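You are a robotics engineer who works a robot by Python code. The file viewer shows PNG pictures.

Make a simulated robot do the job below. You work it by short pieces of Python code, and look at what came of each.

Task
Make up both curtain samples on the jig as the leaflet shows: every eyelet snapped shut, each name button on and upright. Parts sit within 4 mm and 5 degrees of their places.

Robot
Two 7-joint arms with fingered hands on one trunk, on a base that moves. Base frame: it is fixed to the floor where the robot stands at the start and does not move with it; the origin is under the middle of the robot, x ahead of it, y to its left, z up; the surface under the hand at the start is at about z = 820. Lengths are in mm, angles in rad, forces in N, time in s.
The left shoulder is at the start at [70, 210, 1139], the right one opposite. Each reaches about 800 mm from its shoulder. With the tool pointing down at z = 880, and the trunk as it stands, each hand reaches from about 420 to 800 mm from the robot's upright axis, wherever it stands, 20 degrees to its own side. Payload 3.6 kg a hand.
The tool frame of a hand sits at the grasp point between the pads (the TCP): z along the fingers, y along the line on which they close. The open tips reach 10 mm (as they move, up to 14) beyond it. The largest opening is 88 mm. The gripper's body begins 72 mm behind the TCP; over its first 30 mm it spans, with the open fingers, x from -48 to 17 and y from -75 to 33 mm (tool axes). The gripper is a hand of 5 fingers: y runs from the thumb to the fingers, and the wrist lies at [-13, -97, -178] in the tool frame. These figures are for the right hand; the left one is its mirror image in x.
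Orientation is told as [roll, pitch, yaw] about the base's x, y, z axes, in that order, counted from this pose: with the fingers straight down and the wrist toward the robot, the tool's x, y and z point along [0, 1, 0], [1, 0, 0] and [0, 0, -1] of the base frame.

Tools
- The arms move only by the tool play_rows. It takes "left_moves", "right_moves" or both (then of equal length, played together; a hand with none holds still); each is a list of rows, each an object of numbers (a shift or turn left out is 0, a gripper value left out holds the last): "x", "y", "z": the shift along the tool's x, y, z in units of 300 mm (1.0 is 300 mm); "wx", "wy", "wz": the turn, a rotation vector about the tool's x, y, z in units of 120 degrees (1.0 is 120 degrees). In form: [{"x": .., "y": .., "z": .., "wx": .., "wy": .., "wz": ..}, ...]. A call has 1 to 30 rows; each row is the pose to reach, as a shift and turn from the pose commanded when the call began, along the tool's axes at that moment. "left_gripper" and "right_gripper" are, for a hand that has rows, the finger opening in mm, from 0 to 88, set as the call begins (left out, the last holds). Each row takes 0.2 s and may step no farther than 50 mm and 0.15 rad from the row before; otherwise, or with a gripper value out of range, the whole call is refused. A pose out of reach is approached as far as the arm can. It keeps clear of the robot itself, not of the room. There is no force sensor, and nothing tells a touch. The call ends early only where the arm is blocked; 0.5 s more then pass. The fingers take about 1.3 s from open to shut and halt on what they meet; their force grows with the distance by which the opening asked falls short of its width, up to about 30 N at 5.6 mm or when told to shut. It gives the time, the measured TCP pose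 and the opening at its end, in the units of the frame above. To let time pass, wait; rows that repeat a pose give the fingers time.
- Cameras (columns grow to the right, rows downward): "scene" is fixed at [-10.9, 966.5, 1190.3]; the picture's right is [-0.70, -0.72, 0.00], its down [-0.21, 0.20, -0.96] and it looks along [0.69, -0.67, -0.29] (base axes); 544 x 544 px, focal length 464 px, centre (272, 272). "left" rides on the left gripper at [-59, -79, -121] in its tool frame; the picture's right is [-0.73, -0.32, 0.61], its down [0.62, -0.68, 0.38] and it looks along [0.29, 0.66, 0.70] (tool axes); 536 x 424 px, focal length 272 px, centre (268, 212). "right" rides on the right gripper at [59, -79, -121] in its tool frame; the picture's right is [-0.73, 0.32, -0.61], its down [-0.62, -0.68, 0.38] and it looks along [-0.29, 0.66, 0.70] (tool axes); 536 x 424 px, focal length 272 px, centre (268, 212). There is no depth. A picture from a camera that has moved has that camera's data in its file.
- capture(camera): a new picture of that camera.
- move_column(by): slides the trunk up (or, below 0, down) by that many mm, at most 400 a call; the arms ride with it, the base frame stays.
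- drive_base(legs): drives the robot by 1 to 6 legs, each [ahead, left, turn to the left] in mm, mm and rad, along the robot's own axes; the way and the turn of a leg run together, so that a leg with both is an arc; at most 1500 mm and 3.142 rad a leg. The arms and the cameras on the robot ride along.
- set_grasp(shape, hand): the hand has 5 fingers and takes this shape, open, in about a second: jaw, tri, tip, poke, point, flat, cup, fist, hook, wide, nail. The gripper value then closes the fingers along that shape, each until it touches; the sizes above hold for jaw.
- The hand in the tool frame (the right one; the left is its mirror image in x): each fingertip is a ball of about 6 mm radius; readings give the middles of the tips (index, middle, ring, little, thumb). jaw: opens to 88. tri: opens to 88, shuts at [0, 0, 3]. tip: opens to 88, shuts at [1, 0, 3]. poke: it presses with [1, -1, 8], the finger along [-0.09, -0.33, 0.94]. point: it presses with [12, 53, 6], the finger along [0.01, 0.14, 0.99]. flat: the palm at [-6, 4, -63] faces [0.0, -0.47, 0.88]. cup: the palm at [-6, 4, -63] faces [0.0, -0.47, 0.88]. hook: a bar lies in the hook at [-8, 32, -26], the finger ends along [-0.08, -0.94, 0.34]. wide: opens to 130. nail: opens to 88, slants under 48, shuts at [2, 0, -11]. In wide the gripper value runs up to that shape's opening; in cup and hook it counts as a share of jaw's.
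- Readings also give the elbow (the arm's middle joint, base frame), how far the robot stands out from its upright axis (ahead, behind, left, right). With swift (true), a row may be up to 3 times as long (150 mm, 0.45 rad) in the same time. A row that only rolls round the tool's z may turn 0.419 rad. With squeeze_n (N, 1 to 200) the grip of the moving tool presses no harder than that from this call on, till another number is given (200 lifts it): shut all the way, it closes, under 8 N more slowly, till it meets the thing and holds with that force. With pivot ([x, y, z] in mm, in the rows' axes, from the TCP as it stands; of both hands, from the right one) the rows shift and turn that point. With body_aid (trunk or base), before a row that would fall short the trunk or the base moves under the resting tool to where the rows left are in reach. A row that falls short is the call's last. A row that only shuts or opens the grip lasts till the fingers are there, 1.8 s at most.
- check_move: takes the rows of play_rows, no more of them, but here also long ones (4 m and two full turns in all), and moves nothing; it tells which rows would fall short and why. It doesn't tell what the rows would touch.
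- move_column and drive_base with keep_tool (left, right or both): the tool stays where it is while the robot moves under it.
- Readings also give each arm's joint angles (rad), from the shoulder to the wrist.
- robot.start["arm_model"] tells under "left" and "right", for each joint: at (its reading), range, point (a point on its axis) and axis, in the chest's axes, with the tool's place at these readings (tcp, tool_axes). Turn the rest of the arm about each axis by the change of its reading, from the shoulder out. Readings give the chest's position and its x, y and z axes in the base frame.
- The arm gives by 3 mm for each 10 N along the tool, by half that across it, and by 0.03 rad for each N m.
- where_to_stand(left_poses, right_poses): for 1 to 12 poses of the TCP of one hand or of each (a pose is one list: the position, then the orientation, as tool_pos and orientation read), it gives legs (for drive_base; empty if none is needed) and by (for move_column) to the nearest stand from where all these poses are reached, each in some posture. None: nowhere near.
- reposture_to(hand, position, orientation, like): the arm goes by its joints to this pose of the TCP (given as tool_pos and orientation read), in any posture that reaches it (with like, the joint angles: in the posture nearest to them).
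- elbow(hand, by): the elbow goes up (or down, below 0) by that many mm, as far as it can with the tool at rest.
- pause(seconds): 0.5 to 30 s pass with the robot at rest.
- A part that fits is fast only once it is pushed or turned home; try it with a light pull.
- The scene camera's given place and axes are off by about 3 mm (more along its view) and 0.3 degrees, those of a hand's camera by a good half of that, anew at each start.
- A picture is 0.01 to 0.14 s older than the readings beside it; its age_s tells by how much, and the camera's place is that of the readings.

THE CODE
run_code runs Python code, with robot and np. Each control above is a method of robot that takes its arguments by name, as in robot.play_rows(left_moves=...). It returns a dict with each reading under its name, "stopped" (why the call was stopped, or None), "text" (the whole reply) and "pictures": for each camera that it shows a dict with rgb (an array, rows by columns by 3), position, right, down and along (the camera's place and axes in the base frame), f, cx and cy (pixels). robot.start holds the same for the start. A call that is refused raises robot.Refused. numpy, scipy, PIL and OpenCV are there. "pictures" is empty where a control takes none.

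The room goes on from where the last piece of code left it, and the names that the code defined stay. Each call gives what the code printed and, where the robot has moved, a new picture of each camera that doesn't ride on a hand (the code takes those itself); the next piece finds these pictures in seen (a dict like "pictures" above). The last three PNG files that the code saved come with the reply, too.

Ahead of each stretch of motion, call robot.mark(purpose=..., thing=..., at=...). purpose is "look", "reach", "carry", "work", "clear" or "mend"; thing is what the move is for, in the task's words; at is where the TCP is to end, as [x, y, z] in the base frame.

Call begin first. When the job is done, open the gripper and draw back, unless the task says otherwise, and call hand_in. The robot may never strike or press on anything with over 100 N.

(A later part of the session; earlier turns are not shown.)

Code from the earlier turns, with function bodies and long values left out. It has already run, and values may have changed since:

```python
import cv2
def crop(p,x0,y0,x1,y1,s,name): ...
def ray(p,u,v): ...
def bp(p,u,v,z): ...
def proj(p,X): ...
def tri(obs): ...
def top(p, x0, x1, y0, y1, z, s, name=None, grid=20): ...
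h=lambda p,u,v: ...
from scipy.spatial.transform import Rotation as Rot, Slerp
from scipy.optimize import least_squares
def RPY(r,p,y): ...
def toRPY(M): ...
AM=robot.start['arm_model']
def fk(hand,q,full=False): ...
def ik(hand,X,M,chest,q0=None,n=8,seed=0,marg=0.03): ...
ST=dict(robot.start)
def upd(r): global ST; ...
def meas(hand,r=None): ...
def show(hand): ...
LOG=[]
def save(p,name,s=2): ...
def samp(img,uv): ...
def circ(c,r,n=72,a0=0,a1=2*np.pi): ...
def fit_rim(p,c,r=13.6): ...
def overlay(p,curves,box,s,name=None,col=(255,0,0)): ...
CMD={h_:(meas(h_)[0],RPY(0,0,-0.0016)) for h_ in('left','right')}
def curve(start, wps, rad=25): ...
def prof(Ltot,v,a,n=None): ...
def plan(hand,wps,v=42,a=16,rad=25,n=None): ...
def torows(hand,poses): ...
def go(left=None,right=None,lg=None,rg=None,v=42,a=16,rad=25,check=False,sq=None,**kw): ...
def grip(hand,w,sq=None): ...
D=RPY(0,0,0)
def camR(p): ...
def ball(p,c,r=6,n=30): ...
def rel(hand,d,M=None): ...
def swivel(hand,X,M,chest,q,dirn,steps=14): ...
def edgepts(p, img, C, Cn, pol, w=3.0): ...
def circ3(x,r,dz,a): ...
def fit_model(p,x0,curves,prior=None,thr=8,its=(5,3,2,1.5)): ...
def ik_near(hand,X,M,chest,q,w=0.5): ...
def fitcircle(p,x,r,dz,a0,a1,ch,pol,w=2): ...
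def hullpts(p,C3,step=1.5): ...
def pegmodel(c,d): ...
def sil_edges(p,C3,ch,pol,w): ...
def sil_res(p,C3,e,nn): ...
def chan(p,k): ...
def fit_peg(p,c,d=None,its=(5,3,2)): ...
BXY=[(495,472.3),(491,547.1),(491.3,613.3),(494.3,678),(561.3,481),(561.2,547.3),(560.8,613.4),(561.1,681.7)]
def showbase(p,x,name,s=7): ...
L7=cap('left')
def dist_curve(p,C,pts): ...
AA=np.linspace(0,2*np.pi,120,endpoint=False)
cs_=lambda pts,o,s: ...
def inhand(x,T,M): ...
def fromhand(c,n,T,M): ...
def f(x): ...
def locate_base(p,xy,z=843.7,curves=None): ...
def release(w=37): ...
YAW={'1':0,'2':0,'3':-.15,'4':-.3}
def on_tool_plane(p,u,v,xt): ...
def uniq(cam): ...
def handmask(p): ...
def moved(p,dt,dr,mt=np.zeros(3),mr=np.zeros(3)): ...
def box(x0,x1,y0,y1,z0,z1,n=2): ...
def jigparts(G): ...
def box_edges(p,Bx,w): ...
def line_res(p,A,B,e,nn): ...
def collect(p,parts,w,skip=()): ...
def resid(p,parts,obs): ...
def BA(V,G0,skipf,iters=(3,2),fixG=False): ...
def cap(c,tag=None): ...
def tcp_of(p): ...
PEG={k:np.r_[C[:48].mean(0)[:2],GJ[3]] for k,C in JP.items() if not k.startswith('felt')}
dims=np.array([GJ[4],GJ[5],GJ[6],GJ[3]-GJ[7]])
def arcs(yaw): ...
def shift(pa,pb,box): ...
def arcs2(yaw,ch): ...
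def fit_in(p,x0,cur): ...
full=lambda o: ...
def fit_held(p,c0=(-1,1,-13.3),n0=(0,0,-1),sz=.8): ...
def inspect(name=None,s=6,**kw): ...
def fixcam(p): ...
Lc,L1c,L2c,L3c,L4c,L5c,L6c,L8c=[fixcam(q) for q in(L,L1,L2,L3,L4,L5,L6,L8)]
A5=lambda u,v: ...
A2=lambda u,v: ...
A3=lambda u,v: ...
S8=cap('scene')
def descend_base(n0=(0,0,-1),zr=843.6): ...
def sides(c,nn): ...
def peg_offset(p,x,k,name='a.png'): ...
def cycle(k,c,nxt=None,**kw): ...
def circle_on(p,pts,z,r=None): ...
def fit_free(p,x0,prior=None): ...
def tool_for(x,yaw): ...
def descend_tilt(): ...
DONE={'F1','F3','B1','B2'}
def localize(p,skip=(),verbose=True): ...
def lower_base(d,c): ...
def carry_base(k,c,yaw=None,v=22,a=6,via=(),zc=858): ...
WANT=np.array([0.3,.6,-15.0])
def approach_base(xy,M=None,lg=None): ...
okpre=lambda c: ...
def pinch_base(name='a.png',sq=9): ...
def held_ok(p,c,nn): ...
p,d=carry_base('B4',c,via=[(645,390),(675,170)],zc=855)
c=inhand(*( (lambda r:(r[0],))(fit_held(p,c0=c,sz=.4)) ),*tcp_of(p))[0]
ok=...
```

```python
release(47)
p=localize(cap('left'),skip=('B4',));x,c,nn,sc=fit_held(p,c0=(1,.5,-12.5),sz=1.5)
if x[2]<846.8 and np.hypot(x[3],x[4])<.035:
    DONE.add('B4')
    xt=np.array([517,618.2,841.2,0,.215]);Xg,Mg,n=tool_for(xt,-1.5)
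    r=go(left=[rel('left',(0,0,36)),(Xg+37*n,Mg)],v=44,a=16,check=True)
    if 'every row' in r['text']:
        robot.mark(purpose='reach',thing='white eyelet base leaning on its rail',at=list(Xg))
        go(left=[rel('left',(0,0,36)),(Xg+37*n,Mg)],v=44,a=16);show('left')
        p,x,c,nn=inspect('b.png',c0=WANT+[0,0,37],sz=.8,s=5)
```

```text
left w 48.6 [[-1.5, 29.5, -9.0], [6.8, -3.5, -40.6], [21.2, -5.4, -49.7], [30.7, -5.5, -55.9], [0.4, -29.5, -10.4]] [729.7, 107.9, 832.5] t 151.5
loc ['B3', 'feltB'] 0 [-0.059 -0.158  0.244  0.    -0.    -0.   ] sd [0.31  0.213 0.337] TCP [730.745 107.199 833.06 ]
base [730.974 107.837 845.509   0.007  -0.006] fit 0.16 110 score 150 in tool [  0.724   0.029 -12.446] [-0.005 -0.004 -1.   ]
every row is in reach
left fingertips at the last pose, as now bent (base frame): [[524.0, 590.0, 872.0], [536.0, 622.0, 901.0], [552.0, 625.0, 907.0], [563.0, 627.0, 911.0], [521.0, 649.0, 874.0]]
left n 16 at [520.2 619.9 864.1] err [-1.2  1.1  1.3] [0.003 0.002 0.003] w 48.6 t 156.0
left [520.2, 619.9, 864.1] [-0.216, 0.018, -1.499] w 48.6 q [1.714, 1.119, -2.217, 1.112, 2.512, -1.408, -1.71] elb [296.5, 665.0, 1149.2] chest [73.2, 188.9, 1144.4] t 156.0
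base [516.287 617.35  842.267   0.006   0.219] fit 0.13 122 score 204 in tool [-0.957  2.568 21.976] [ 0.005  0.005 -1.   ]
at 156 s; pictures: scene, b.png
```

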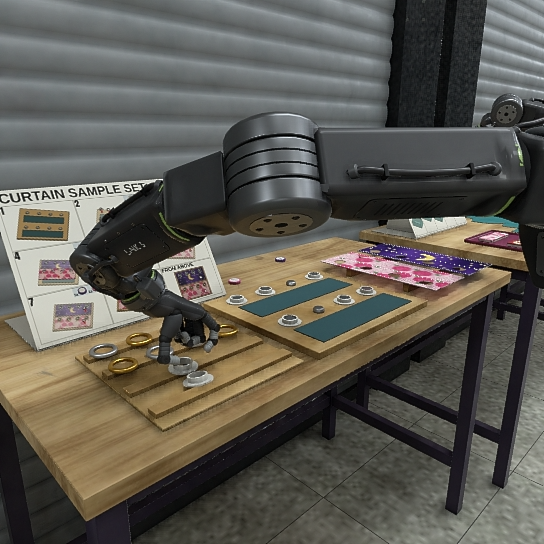

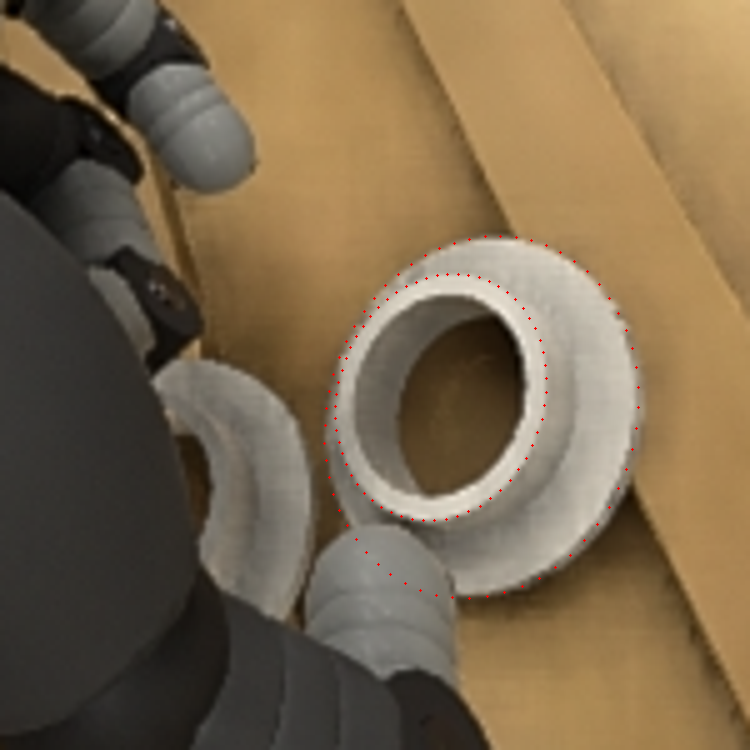

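```python
WANT=np.array([-0.2,.6,-15.0]);okpre=lambda c:abs(c[1]-.7)<1.8 and abs(c[0]+.3)<1.4 and -16.2<c[2]<-14.2
M=CMD['left'][1];d=M@(c-WANT)
r=go(left=[rel('left',M@np.r_[(c-WANT)[:2],20]),rel('left',d)],v=14,a=8,check=True)
if 'every row' in r['text']:
    go(left=[rel('left',M@np.r_[(c-WANT)[:2],20]),rel('left',d)],v=14,a=8);show('left')
    p,x,c,nn=inspect('c.png',c0=WANT,s=5)
    if okpre(c): c,nn=pinch_base()
```

```text
every row is in reach
left fingertips at the last pose, as now bent (base frame): [[516.0, 587.0, 836.0], [528.0, 620.0, 864.0], [543.0, 624.0, 868.0], [553.0, 626.0, 871.0], [513.0, 647.0, 838.0]]
left n 5 at [512.4 616.7 826. ] err [-0.5 -0.1 -0.8] [0.001 0.004 0.004] w 48.6 t 157.4
left [512.4, 616.7, 826.0] [-0.218, 0.016, -1.498] w 48.6 q [1.614, 1.112, -2.194, 1.105, 2.524, -1.344, -1.758] elb [296.4, 665.0, 1133.3] chest [73.2, 188.9, 1144.4] t 157.4
base [515.545 617.653 841.864   0.009   0.209] fit 0.14 95 score 131 in tool [ -0.89   -0.22  -14.774] [-0.006  0.008 -1.   ]
left w 39.7 [[-1.4, 25.4, -11.0], [7.2, -3.3, -46.2], [21.6, -6.1, -51.0], [29.8, -7.2, -56.6], [-0.5, -25.0, -12.2]] [512.4, 616.6, 826.4] t 158.7
base [515.267 617.479 841.976   0.01    0.212] fit 0.17 99 score 144 in tool [ -1.04   -0.162 -14.542] [-0.003  0.009 -1.   ]
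flange top below tip centres: index 4.8 thumb 5.5; index side z -6.2 radial 25.6 24.8
at 159 s; pictures: scene, c.png, a.png
```

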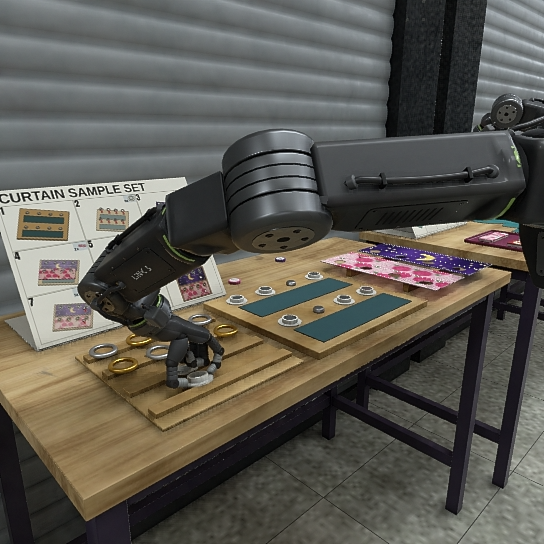

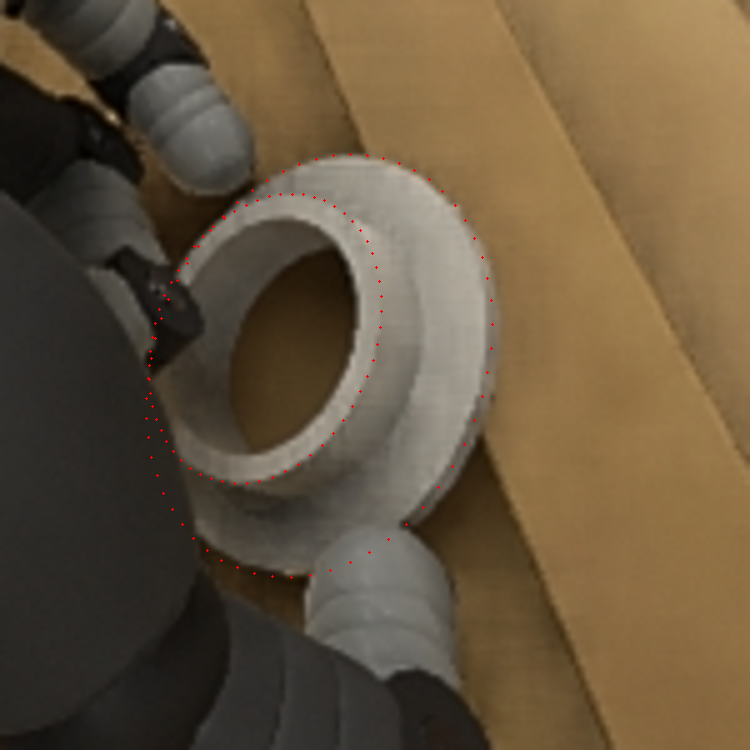

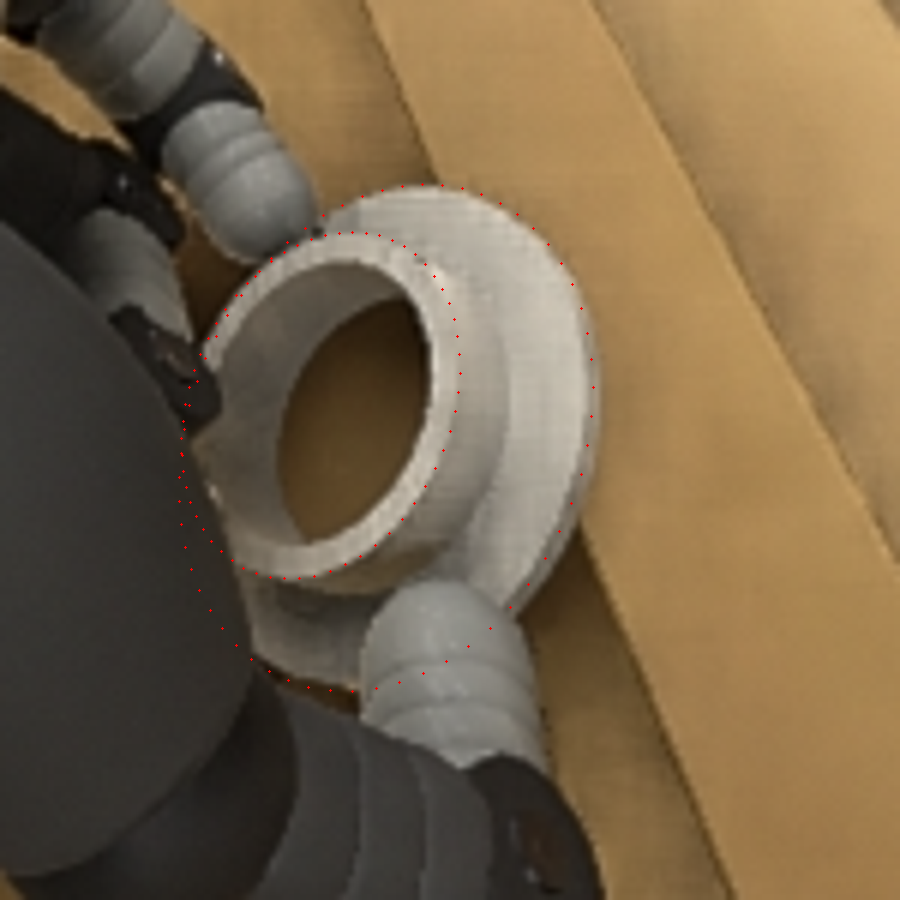

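```python
def carry_base(k,c,yaw=None,v=22,a=6,via=(),zc=856,first=None):
    M=RPY(0,0,YAW[k[1]] if yaw is None else yaw);Xt=np.r_[PEG[k][:2]-(M@c)[:2],849]
    robot.mark(purpose='carry',thing='white eyelet base',at=[Xt[0],Xt[1],832.5])
    w=(first or [((*CMD['left'][0][:2],zc),CMD['left'][1])])+[((*w,zc),M) for w in via]+[((*Xt[:2],zc),M),(Xt,M)]
    assert 'every row' in go(left=w,v=v,a=a,check=True)['text']
    go(left=w,v=v,a=a)
    p=localize(cap('left'),skip=(k,));x,c2,nn,p['score']=fit_held(p,c0=c,sz=.4);sides(c2,nn)
    overlay(p,[pegmodel(PEG[k],dims),circ3(x,15.5,0,AA[::2]),circ3(x,23.3,-8.1,AA[::2])],(210,190,360,340),5,'a.png')
    assert held_ok(p,c2,nn),'hold'
    bore=x[:3]-10.8*Rot.from_rotvec([x[3],x[4],0]).apply([0,0,1]);d=PEG[k][:2]-bore[:2];print('offset',d);return p,d,c2
p,d,c=carry_base('F2',c,yaw=-1.2,first=[rel('left',(-4,-4,16)),((505,590,855),RPY(0,0,-1.45))],via=[(515,350)],zc=855)
if np.abs(d).max()<4:
    ok=lower_base(d,c);print(ok)
```

```text
every row is in reach
left fingertips at the last pose, as now bent (base frame): [[579.0, 255.0, 860.0], [576.0, 284.0, 895.0], [588.0, 291.0, 900.0], [596.0, 296.0, 905.0], [560.0, 302.0, 860.0]]
left n 23 at [570.5 278.5 849.7] err [-0.4  0.4  0.7] [ 0.001  0.001 -0.006] w 38.4 t 164.3
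loc ['feltB', 'feltF'] 2 [ 0.565 -0.139 -0.464  0.001  0.    -0.001] sd [0.14  0.388 0.165] TCP [572.167 276.662 849.42 ]
base [570.884 275.773 862.94    0.051  -0.089] fit 0.18 110 score 197 in tool [ -1.474   0.375 -13.524] [-0.098  0.016 -0.995]
flange top below tip centres: index 4.6 thumb 6.4; index side z -5.1 radial 24.9 25.4
offset [-1.958  1.533]
left n 4 at [568.7 278.3 833.4] err [-0.3 -1.3  0.9] [ 0.001  0.001 -0.006] w 38.4 t 165.6
loc ['feltB', 'feltF'] 2 [ 0.686  0.327 -0.263  0.002 -0.001  0.   ] sd [0.156 0.404 0.156] TCP [570.267 278.992 833.024]
base [569.778 277.895 846.186   0.021  -0.034] fit 0.11 126 score 218 in tool [ -0.811   0.854 -13.164] [-0.036  0.008 -0.999]
True
at 166 s; pictures: scene, a.png, c.png
```

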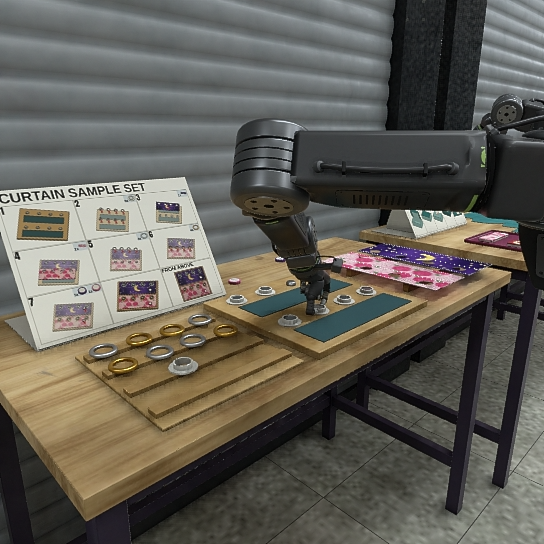

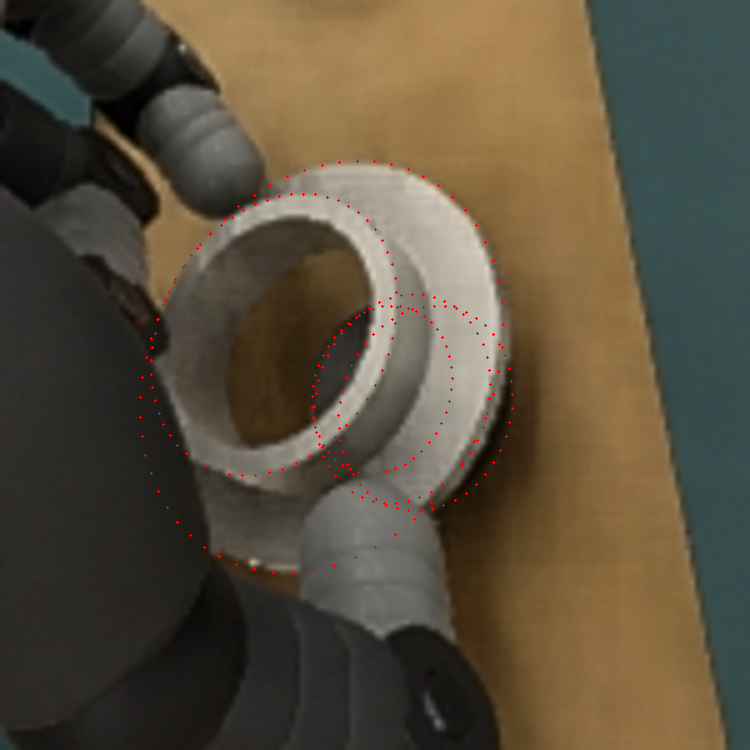

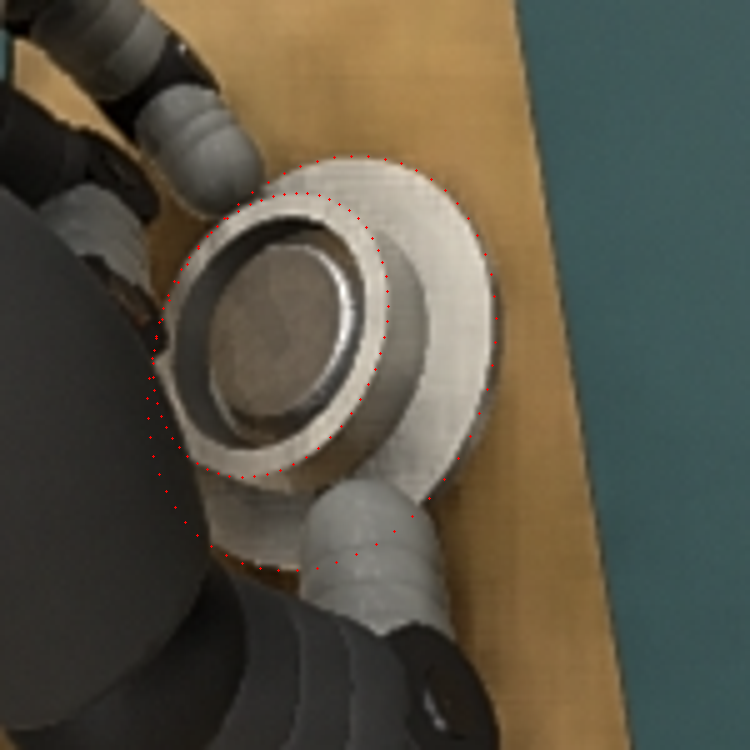

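```python
release(47);DONE.add('F2')
WANT=np.array([0.0,.6,-15.0])
c=approach_base(BXY[6])
if okpre(c):
    c,nn=pinch_base('b.png')
    if held_ok({'score':100},c,nn) and sides(c,nn)<-5.8:
        p,d,c=carry_base('B3',c,via=[(645,400),(675,240)],zc=855)
        if np.abs(d).max()<4:
            ok=lower_base(d,c);print(ok)
```

```text
left w 47.5 [[-0.2, 29.2, -10.4], [7.3, -3.7, -40.4], [21.4, -6.4, -46.9], [29.6, -8.0, -53.2], [0.2, -30.2, -11.0]] [568.7, 278.3, 833.3] t 167.1
left n 12 at [558.  613.  865.7] err [-0.8  0.4 -0.3] [ 0.004  0.001 -0.004] w 47.5 t 170.6
base [559.767 613.066 845.016   0.008  -0.003] fit 0.13 125 score 198 in tool [ 0.559  1.975 21.677] [-0.004 -0.002 -1.   ]
move [  1.375   0.559 -36.677]
left n 5 at [559.1 612.  830. ] err [-1.1 -1.2  0.7] [ 0.004  0.001 -0.004] w 47.5 t 172.3
base [559.585 611.917 844.868   0.011  -0.004] fit 0.15 102 score 149 in tool [  0.778   0.245 -14.884] [-0.007 -0.001 -1.   ]
left w 40.3 [[-0.9, 25.4, -9.6], [7.1, -3.0, -45.6], [21.4, -5.8, -51.0], [29.2, -6.3, -56.4], [-0.8, -26.1, -10.3]] [558.9, 611.9, 830.5] t 173.6
base [559.523 611.793 845.26    0.014   0.001] fit 0.15 98 score 144 in tool [  0.769   0.334 -14.747] [-0.009  0.004 -1.   ]
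flange top below tip centres: index 3.0 thumb 3.6; index side z -6.6 radial 25.1 26.4
flange top below tip centres: index 3.0 thumb 3.6; index side z -6.6 radial 25.1 26.4
every row is in reach
left fingertips at the last pose, as now bent (base frame): [[755.0, 188.0, 859.0], [728.0, 200.0, 895.0], [727.0, 214.0, 900.0], [728.0, 223.0, 905.0], [704.0, 195.0, 860.0]]
left n 26 at [728.8 192.4 847.7] err [-1.2 -0.1 -1.3] [-0.003 -0.001 -0.002] w 40.0 t 180.2
loc ['feltB'] 2 [-0.276  0.329  0.165  0.001  0.     0.   ] sd [0.277 0.376 0.363] TCP [730.105 192.277 849.306]
base [730.022 192.28  864.004   0.053   0.003] fit 0.17 98 score 139 in tool [ -0.018  -0.051 -14.698] [-0.052  0.014 -0.999]
flange top below tip centres: index 4.8 thumb 4.6; index side z -6.3 radial 26.2 26.4
offset [0.418 0.34 ]
left n 4 at [728.8 193.  832.5] err [-1.6  0.2  0. ] [-0.001 -0.001 -0.002] w 39.7 t 181.5
loc ['feltB'] 2 [ 0.287 -0.366  0.318  0.    -0.    -0.001] sd [0.25  0.357 0.327] TCP [730.191 192.479 833.721]
base [730.581 192.702 847.497   0.085  -0.02 ] fit 0.17 101 score 149 in tool [  0.294   0.394 -13.774] [-0.086 -0.003 -0.996]
True
at 181 s; pictures: scene, b.png, a.png, c.png
```

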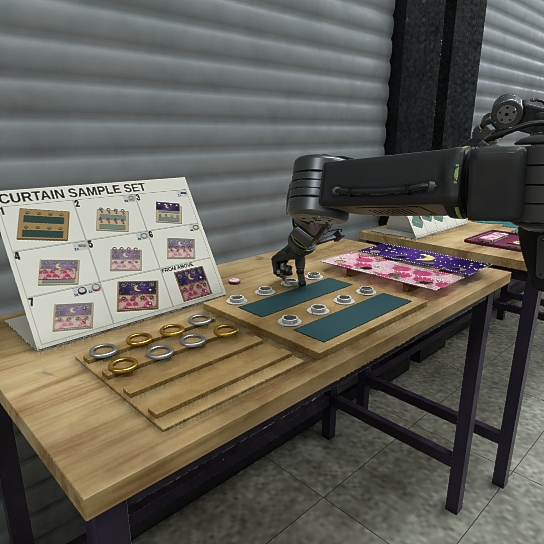

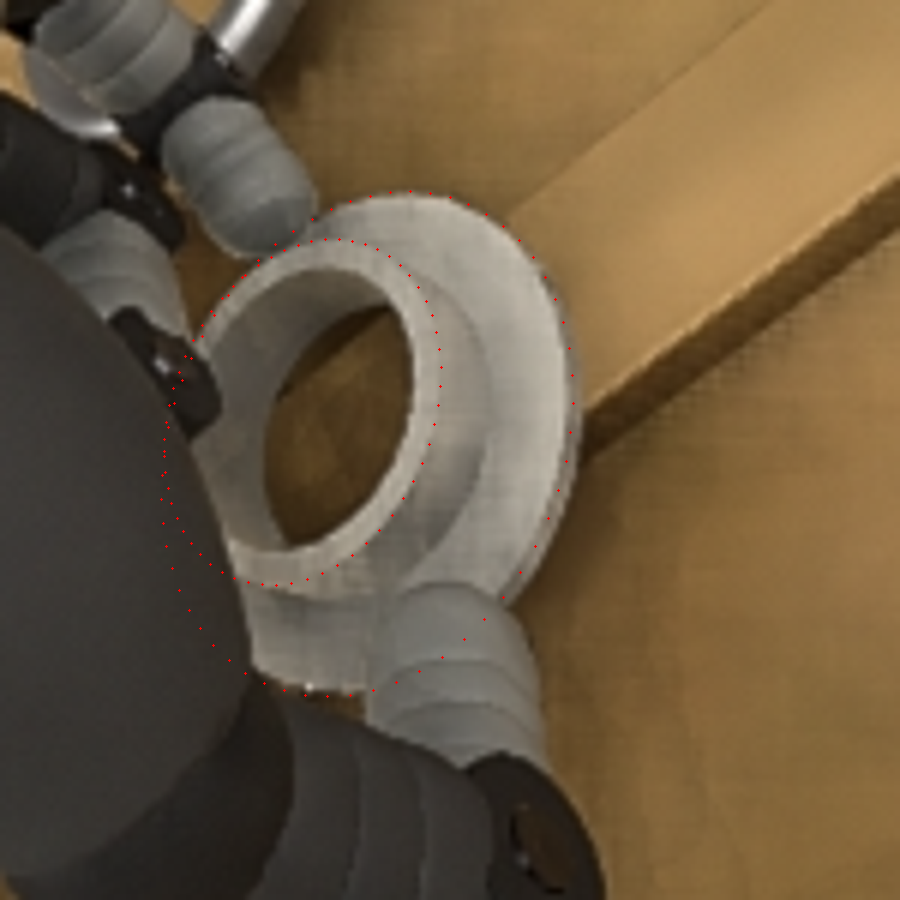

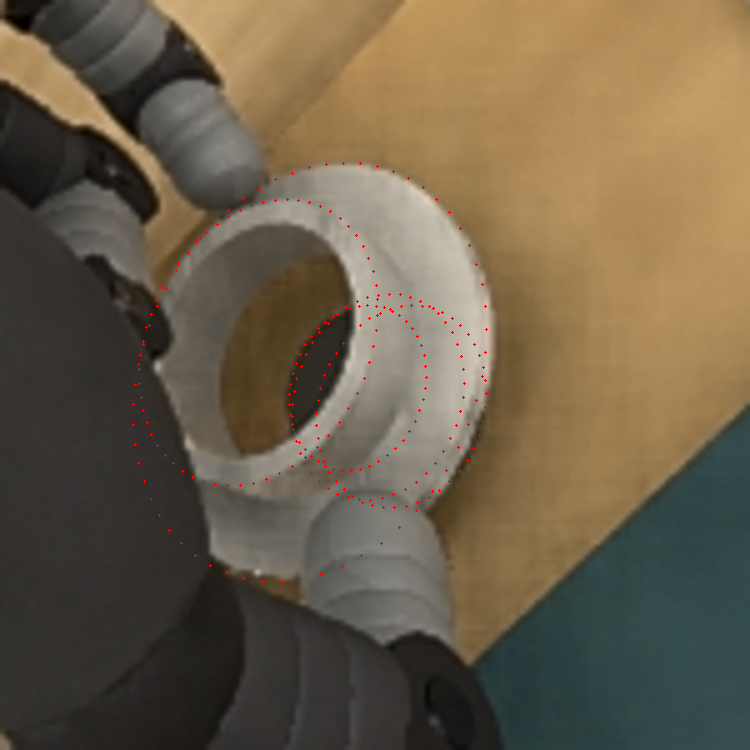

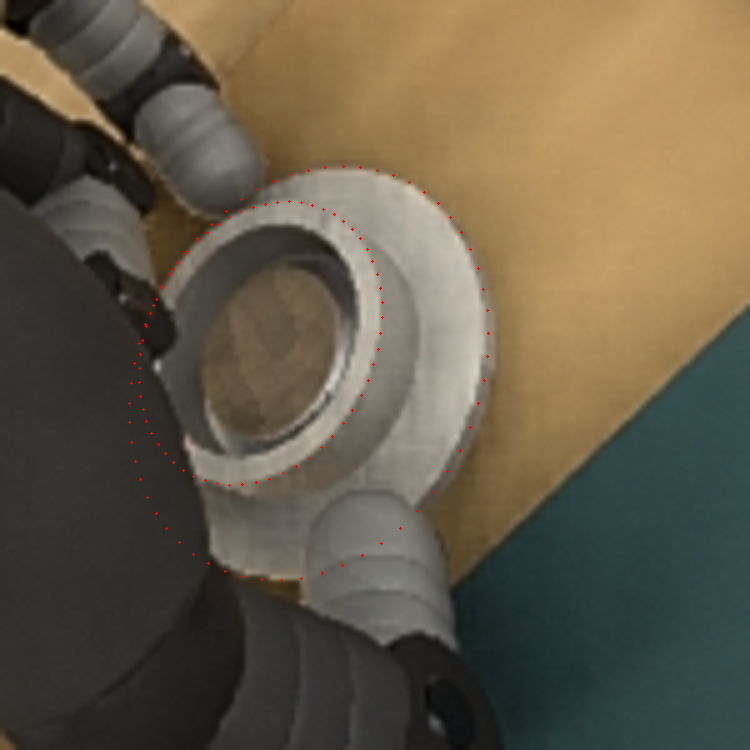

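```python
release(47)
p=localize(cap('left'),skip=('B3',));x,c,nn,sc=fit_held(p,c0=(0,.5,-12.5),sz=1.5);DONE.add('B3')
R4=cap('right');S10=cap('scene')
crop(S10,315,215,530,310,6,'a.png')
LB4=[q for q in LOG if q['cam']=='left' and np.linalg.norm(q['position']-[642,73,996])<6][0]
crop(LB4,320,0,536,220,5,'b.png')
top(R4,380,960,-560,120,852,1.8,'c.png',40);show('right')
```

```text
left w 46.6 [[-0.8, 28.3, -10.0], [7.7, -2.0, -42.5], [21.0, -5.4, -50.2], [30.7, -7.4, -55.2], [0.4, -30.2, -10.9]] [730.8, 192.0, 833.0] t 182.8
loc ['feltB'] 2 [-0.16  -1.255 -0.493 -0.     0.001 -0.001] sd [0.249 0.357 0.326] TCP [730.723 192.38  833.577]
base [730.809 193.664 845.721   0.015  -0.008] fit 0.15 110 score 149 in tool [  1.272  -0.08  -12.145] [-0.016 -0.003 -1.   ]
right [539.5, -220.5, 1060.8] [0.001, 0.001, -0.002] w 87.9 q [2.361, 1.532, -2.047, 1.97, 1.442, -1.264, 0.457] elb [177.0, -326.2, 1160.2] chest [73.6, 186.8, 1140.2] t 182.8
at 183 s; pictures: scene, a.png, b.png, c.png
```

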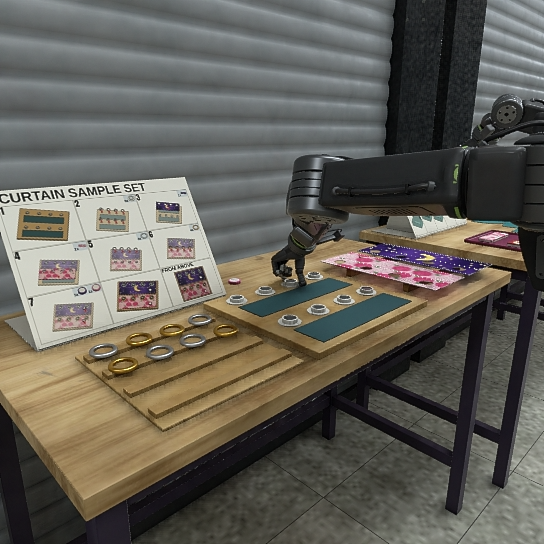

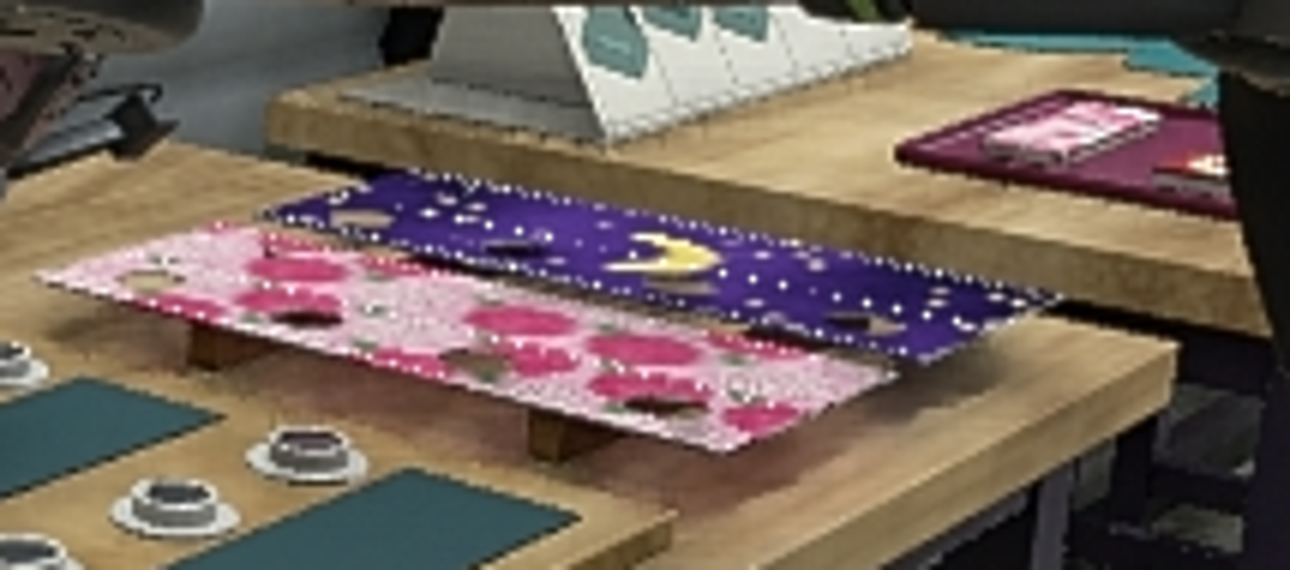

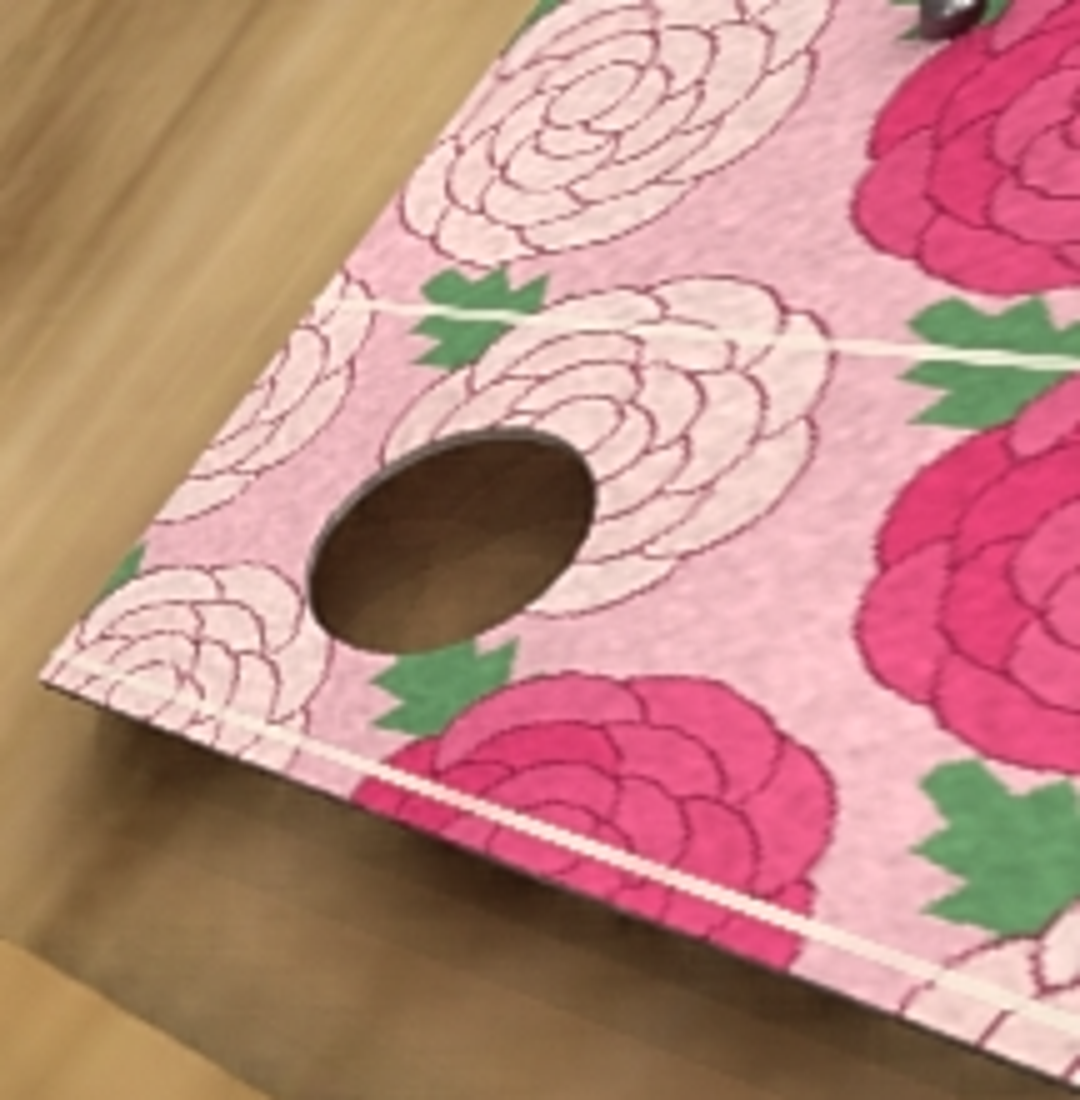

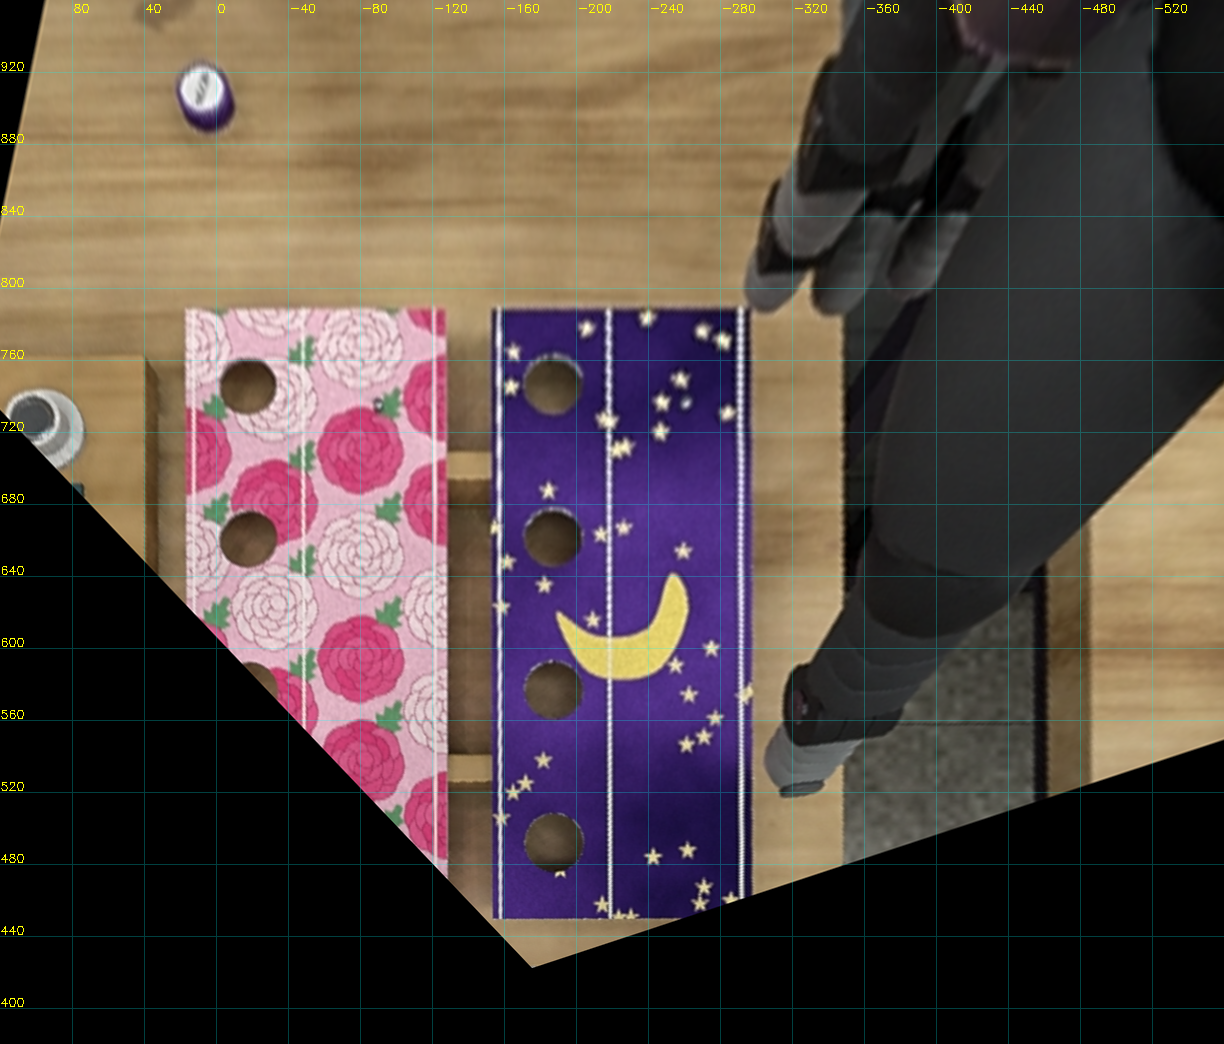

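```python
print('w43 PIP',on_tool_plane(L2c,243.6,183.6,-13),'DIP',on_tool_plane(L2c,265,203,-12))
print('w1  PIP',on_tool_plane(fixcam(L7),254.3,211.4,-13),'DIP',on_tool_plane(fixcam(L7),281.4,235,-12))
def PU(psi,t,roll=0):
    z=np.array([np.cos(t)*np.cos(psi),np.cos(t)*np.sin(psi),-np.sin(t)]);y=np.array([-np.sin(t)*np.cos(psi),-np.sin(t)*np.sin(psi),-np.cos(t)])
    return np.array([np.cross(y,z),y,z]).T@Rot.from_rotvec([0,0,roll]).as_matrix()
def ik_all(hand,X,M,chest,nphi=36):
    # analytic-ish sweep by random starts
    m=AM[hand];lo,hi=np.array(m['range']).T;rng=np.random.default_rng(1);out=[]
    for k in range(14):
        q=rng.uniform(lo+.2,hi-.2);mid=(lo+hi)/2;half=(hi-lo)/2
        def f(q):
            x,r=fk(hand,q);return np.r_[x+chest-X,200*cv2.Rodrigues(r@M.T)[0].ravel(),1.0*((q-mid)/half)**5]
        s=least_squares(f,q,bounds=(lo,hi),max_nfev=40)
        if np.linalg.norm(s.fun[:6])<1.5:out.append((np.minimum(s.x-lo,hi-s.x).min(),s.x))
    return sorted(out,key=lambda a:-a[0])
d2=np.radians
T_={'rackP':((619,-282,851),PU(d2(90),d2(20))),'liftP':((619,-282,920),PU(d2(90),d2(8))),'jigP':((640,235,865),PU(0,d2(15))),'jigP2':((640,235,852),PU(0,d2(33))),'rackR':((619,-112,851),PU(d2(90),d2(20))),'jigR':((480,235,865),PU(0,d2(15)))}
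for ch in([73,187,1140],[73,0,1140],[120,-60,1140],[73,-150,1140]):
    print(ch)
    for k,(X,M) in T_.items():
        o=ik_all('right',np.array(X,float),M,np.array(ch,float));print('  ',k,len(o),[(round(a,2),np.round(q,1)) for a,q in o[:1]])
```

```text
w43 PIP [-13.    41.47 -25.17] DIP [-12.     36.967  -5.993]
w1  PIP [-13.     16.884 -26.496] DIP [-12.     10.605  -4.441]
[73, 187, 1140]
   rackP 0 []
   liftP 0 []
   jigP 4 [(np.float64(0.29), array([ 1.6,  0. , -2.1,  1.6, -2.2,  1.1,  1.9]))]
   jigP2 4 [(np.float64(0.33), array([ 1.6,  0. , -2. ,  1.4, -1.8,  1.1,  1.5]))]
   rackR 9 [(np.float64(0.32), array([ 1.6,  0.9, -2.1,  1.2,  2.5, -1.1,  1.4]))]
   jigR 3 [(np.float64(0.16), array([ 1.9, -0.2, -2.2,  2.1, -2.2,  1.3,  2.5]))]
[73, 0, 1140]
   rackP 11 [(np.float64(0.36), array([ 1.6,  0.9, -2.2,  1.2,  2.5, -1.1,  1.5]))]
   liftP 9 [(np.float64(0.23), array([ 1.8,  0.9, -2.3,  1.2, -0.4,  1.2, -1.8]))]
   jigP 0 []
   jigP2 0 []
   rackR 10 [(np.float64(0.47), array([ 1.4,  0.8, -1.7,  1.4, -1.1,  0.9, -1.1]))]
   jigR 0 []
[120, -60, 1140]
   rackP 11 [(np.float64(0.5), array([ 1.6,  1. , -2.1,  1.6,  2.2, -0.9,  1.7]))]
   liftP 12 [(np.float64(0.35), array([ 1.5,  1.1, -1.8,  1.6, -0.8,  1.1, -1.5]))]
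   jigP 0 []
   jigP2 0 []
   rackR 8 [(np.float64(0.66), array([ 1.5,  0.7, -1.9,  1.7,  1.9, -0.8,  2.3]))]
   jigR 0 []
[73, -150, 1140]
   rackP 10 [(np.float64(0.45), array([ 1.4,  0.8, -1.7,  1.4, -1.1,  1. , -1.2]))]
   liftP 9 [(np.float64(0.42), array([ 1.4,  0.9, -1.7,  1.5, -0.9,  1. , -1.3]))]
   jigP 0 []
   jigP2 0 []
   rackR 7 [(np.float64(0.64), array([ 1.5,  0.4, -1.9,  1.4,  2. , -0.8,  2.3]))]
   jigR 0 []
at 183 s; pictures: none, as the robot has not moved
```

```python
def ik_m(hand,X,M,base,q0):
    m=AM[hand];lo,hi=np.array(m['range']).T;mid=(lo+hi)/2;half=(hi-lo)/2
    Rb=Rot.from_rotvec([0,0,base[3]]).as_matrix();Xl=Rb.T@(np.array(X,float)-base[:3]);Ml=Rb.T@M
    def f(q):
        x,r=fk(hand,q);return np.r_[x-Xl,200*cv2.Rodrigues(r@Ml.T)[0].ravel(),.6*np.exp(-(q-lo)/.15),.6*np.exp(-(hi-q)/.15),.01*(q-q0)]
    s=least_squares(f,np.clip(q0,lo+.05,hi-.05),bounds=(lo,hi),max_nfev=60)
    mg=np.minimum(s.x-lo,hi-s.x).min()
    return (mg if np.linalg.norm(s.fun[:6])<1 else -np.linalg.norm(s.fun[:6])/100),s.x
T_={'rackP':((619,-283,851),PU(d2(90),d2(14))),'liftP':((619,-283,900),PU(d2(90),d2(6))),'jigP':((640,235,880),PU(0,d2(8))),'jigP2':((640,235,855),PU(0,d2(24))),'rackR':((619,-113,851),PU(d2(90),d2(14))),'jigR':((480,235,880),PU(0,d2(8))),'jigR2':((480,235,855),PU(0,d2(20)))}
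qR=np.array([1.6,.9,-2.1,1.3,2.3,-1.0,1.5]);qJ=np.array([1.6,0,-2.0,1.6,.9,-1.1,-1.2])
for b in [(73,187,1140,0),(73,187,1220,0),(73,100,1140,0),(120,100,1140,0),(120,120,1200,0),(120,80,1200,0),(73,240,1200,0),(30,187,1200,0),(100,30,1140,0)]:
    print(b,{k:round(float(ik_m('right',X,M,np.array(b,float),qR if 'jig' not in k else qJ)[0]),2) for k,(X,M) in T_.items()})
for k in('jigP','jigR'):print(k,ik_m('right',*T_[k],np.array([73,187,1140,0.]),qJ))
```

```text
(73, 187, 1140, 0) {'rackP': -0.31, 'liftP': -0.44, 'jigP': 0.22, 'jigP2': 0.32, 'rackR': 0.23, 'jigR': 0.09, 'jigR2': 0.21}
(73, 187, 1220, 0) {'rackP': -0.42, 'liftP': -0.49, 'jigP': 0.24, 'jigP2': 0.36, 'rackR': 0.25, 'jigR': 0.05, 'jigR2': 0.15}
(73, 100, 1140, 0) {'rackP': 0.01, 'liftP': -0.11, 'jigP': 0.14, 'jigP2': 0.15, 'rackR': 0.4, 'jigR': -0.02, 'jigR2': 0.07}
(120, 100, 1140, 0) {'rackP': 0.15, 'liftP': 0.02, 'jigP': 0.12, 'jigP2': 0.16, 'rackR': 0.5, 'jigR': -0.2, 'jigR2': 0.0}
(120, 120, 1200, 0) {'rackP': 0.09, 'liftP': -0.03, 'jigP': 0.15, 'jigP2': 0.23, 'rackR': 0.42, 'jigR': -0.19, 'jigR2': 0.03}
(120, 80, 1200, 0) {'rackP': 0.22, 'liftP': 0.09, 'jigP': 0.09, 'jigP2': 0.14, 'rackR': 0.46, 'jigR': -0.29, 'jigR2': -0.04}
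(73, 240, 1200, 0) {'rackP': -0.62, 'liftP': -0.7, 'jigP': 0.23, 'jigP2': 0.35, 'rackR': 0.09, 'jigR': 0.07, 'jigR2': 0.13}
(30, 187, 1200, 0) {'rackP': -0.59, 'liftP': -0.64, 'jigP': 0.3, 'jigP2': 0.35, 'rackR': 0.02, 'jigR': 0.13, 'jigR2': 0.17}
(100, 30, 1140, 0) {'rackP': 0.3, 'liftP': 0.16, 'jigP': 0.0, 'jigP2': -0.05, 'rackR': 0.58, 'jigR': -0.37, 'jigR2': -0.18}
jigP (np.float64(0.22456726179200825), array([ 1.657,  0.002, -2.124,  1.617,  0.779, -1.189, -1.161]))
jigR (np.float64(0.09086996996685953), array([ 1.946, -0.311, -2.284,  2.078,  0.93 , -1.308, -0.523]))
at 183 s; pictures: none, as the robot has not moved
```

```python
for b in [(73,280,1140,0),(73,330,1140,0),(30,330,1140,0),(0,330,1140,0),(-30,330,1140,0),(30,400,1140,0),(0,300,1200,0),(0,300,1080,0),(-40,280,1140,0)]:
    print(b,{k:(round(float(r_[0]),2),np.round(r_[1],1)) for k,(X,M) in T_.items() if k in('jigP','jigR') for r_ in[ik_m('right',X,M,np.array(b,float),qJ)]})
for b in [(73,0,1140,0),(73,-60,1140,0),(110,-30,1140,0),(73,120,1140,0),(30,80,1140,0)]:
    print(b,{k:round(float(ik_m('right',X,M,np.array(b,float),qR)[0]),2) for k,(X,M) in T_.items() if 'jig' not in k})
```

```text
(73, 280, 1140, 0) {'jigP': (0.23, array([ 1.7,  0.3, -2.1,  1.9,  0.6, -1.2, -1.2])), 'jigR': (0.1, array([ 2. , -0.2, -2.5,  2.3,  0.7, -1.3, -0.4]))}
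(73, 330, 1140, 0) {'jigP': (0.27, array([ 1.7,  0.5, -2.2,  1.9,  0.6, -1.1, -1.2])), 'jigR': (0.03, array([ 2. ,  0.1, -2.5,  2.4,  0.5, -1.4, -0.4]))}
(30, 330, 1140, 0) {'jigP': (0.36, array([ 1.6,  0.4, -2.1,  1.8,  0.6, -1.1, -1.4])), 'jigR': (0.1, array([ 1.9,  0.2, -2.5,  2.3,  0.5, -1.3, -0.7]))}
(0, 330, 1140, 0) {'jigP': (0.45, array([ 1.6,  0.4, -2.1,  1.6,  0.7, -1. , -1.4])), 'jigR': (0.15, array([ 1.8,  0.3, -2.4,  2.2,  0.5, -1.3, -0.8]))}
(-30, 330, 1140, 0) {'jigP': (0.44, array([ 1.6,  0.3, -2.1,  1.5,  0.7, -0.9, -1.5])), 'jigR': (0.18, array([ 1.8,  0.4, -2.3,  2.1,  0.5, -1.2, -1. ]))}
(30, 400, 1140, 0) {'jigP': (0.42, array([ 1.7,  0.6, -2.1,  1.8,  0.6, -1. , -1.4])), 'jigR': (0.09, array([ 1.8,  0.7, -2.4,  2.4,  0.3, -1.3, -1. ]))}
(0, 300, 1200, 0) {'jigP': (0.46, array([ 1.5,  0.3, -2.1,  1.5,  0.6, -1. , -1.4])), 'jigR': (0.12, array([ 1.7,  0.2, -2.4,  2.1,  0.5, -1.3, -0.8]))}
(0, 300, 1080, 0) {'jigP': (0.35, array([ 1.7,  0.4, -2. ,  1.7,  0.8, -1.1, -1.5])), 'jigR': (0.15, array([ 2. ,  0.3, -2.3,  2.3,  0.8, -1.3, -0.9]))}
(-40, 280, 1140, 0) {'jigP': (0.46, array([ 1.5,  0.2, -2. ,  1.3,  0.8, -1. , -1.6])), 'jigR': (0.16, array([ 1.7,  0.3, -2.2,  2. ,  0.6, -1.3, -1. ]))}
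(73, 0, 1140, 0) {'rackP': 0.25, 'liftP': 0.18, 'rackR': 0.54}
(73, -60, 1140, 0) {'rackP': 0.38, 'liftP': 0.27, 'rackR': 0.58}
(110, -30, 1140, 0) {'rackP': 0.41, 'liftP': 0.3, 'rackR': 0.6}
(73, 120, 1140, 0) {'rackP': -0.05, 'liftP': -0.18, 'rackR': 0.36}
(30, 80, 1140, 0) {'rackP': -0.1, 'liftP': -0.2, 'rackR': 0.33}
at 183 s; pictures: none, as the robot has not moved
```

```python
import inspect as _insp
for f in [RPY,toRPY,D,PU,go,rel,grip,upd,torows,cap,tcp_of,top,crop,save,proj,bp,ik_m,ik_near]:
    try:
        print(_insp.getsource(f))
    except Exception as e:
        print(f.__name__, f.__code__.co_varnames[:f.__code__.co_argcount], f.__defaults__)
print(CMD)
ps=cap('scene'); save(ps['rgb'],'s.png') if False else None
```

```text
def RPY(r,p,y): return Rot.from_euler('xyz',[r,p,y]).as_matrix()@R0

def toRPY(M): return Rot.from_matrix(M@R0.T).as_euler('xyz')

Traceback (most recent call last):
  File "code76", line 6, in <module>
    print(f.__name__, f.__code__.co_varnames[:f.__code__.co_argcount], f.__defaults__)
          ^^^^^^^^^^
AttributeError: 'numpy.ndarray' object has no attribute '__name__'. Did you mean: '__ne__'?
at 183 s; pictures: none, as the robot has not moved
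```

```python
import inspect as _insp
ps=cap('scene');pr=cap('right');pl=cap('left')
save(ps,'s.png',2);save(pr,'r.png',2);save(pl,'l.png',2)
print(ST['text'])
```

```text
clock: 182.8
left_tool_pos: [730.8, 192.0, 833.0]
left_orientation: [-0.001, -0.001, -0.152]
left_grip_width: 46.6
left_shape: nail
left_fingertips: [[-0.8, 28.3, -10.0], [7.7, -2.0, -42.5], [21.0, -5.4, -50.2], [30.7, -7.4, -55.2], [0.4, -30.2, -10.9]]
left_joint angles: [1.489, 0.18, -1.888, 1.112, 1.038, -0.838, 1.105]
left_elbow: [448.9, 426.6, 1108.4]
right_tool_pos: [539.5, -220.5, 1060.8]
right_orientation: [0.001, 0.001, -0.002]
right_grip_width: 87.9
right_shape: jaw
right_fingertips: [[4.3, 49.1, 2.3], [-9.2, 51.1, 3.1], [-22.8, 49.7, 0.3], [-36.9, 47.9, -15.2], [-0.1, -50.2, 1.1]]
right_joint angles: [2.361, 1.532, -2.047, 1.97, 1.442, -1.264, 0.457]
right_elbow: [177.0, -326.2, 1160.2]
left joints allow a turn about the tool's z of: [1.047, -1.047]
trunk travel left (down, up): [-680.0, 260.0]
robot x, y, heading: [74.1, 189.6, -0.001]
stands out: [717.0, 267.0, 312.0, 580.0]
chest position: [73.6, 186.8, 1140.2]
chest axes: [[1.0, -0.0016, -0.0028], [0.0016, 1.0, 0.0015], [0.0028, -0.0015, 1.0]]
at 183 s; pictures: s.png, r.png, l.png
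```

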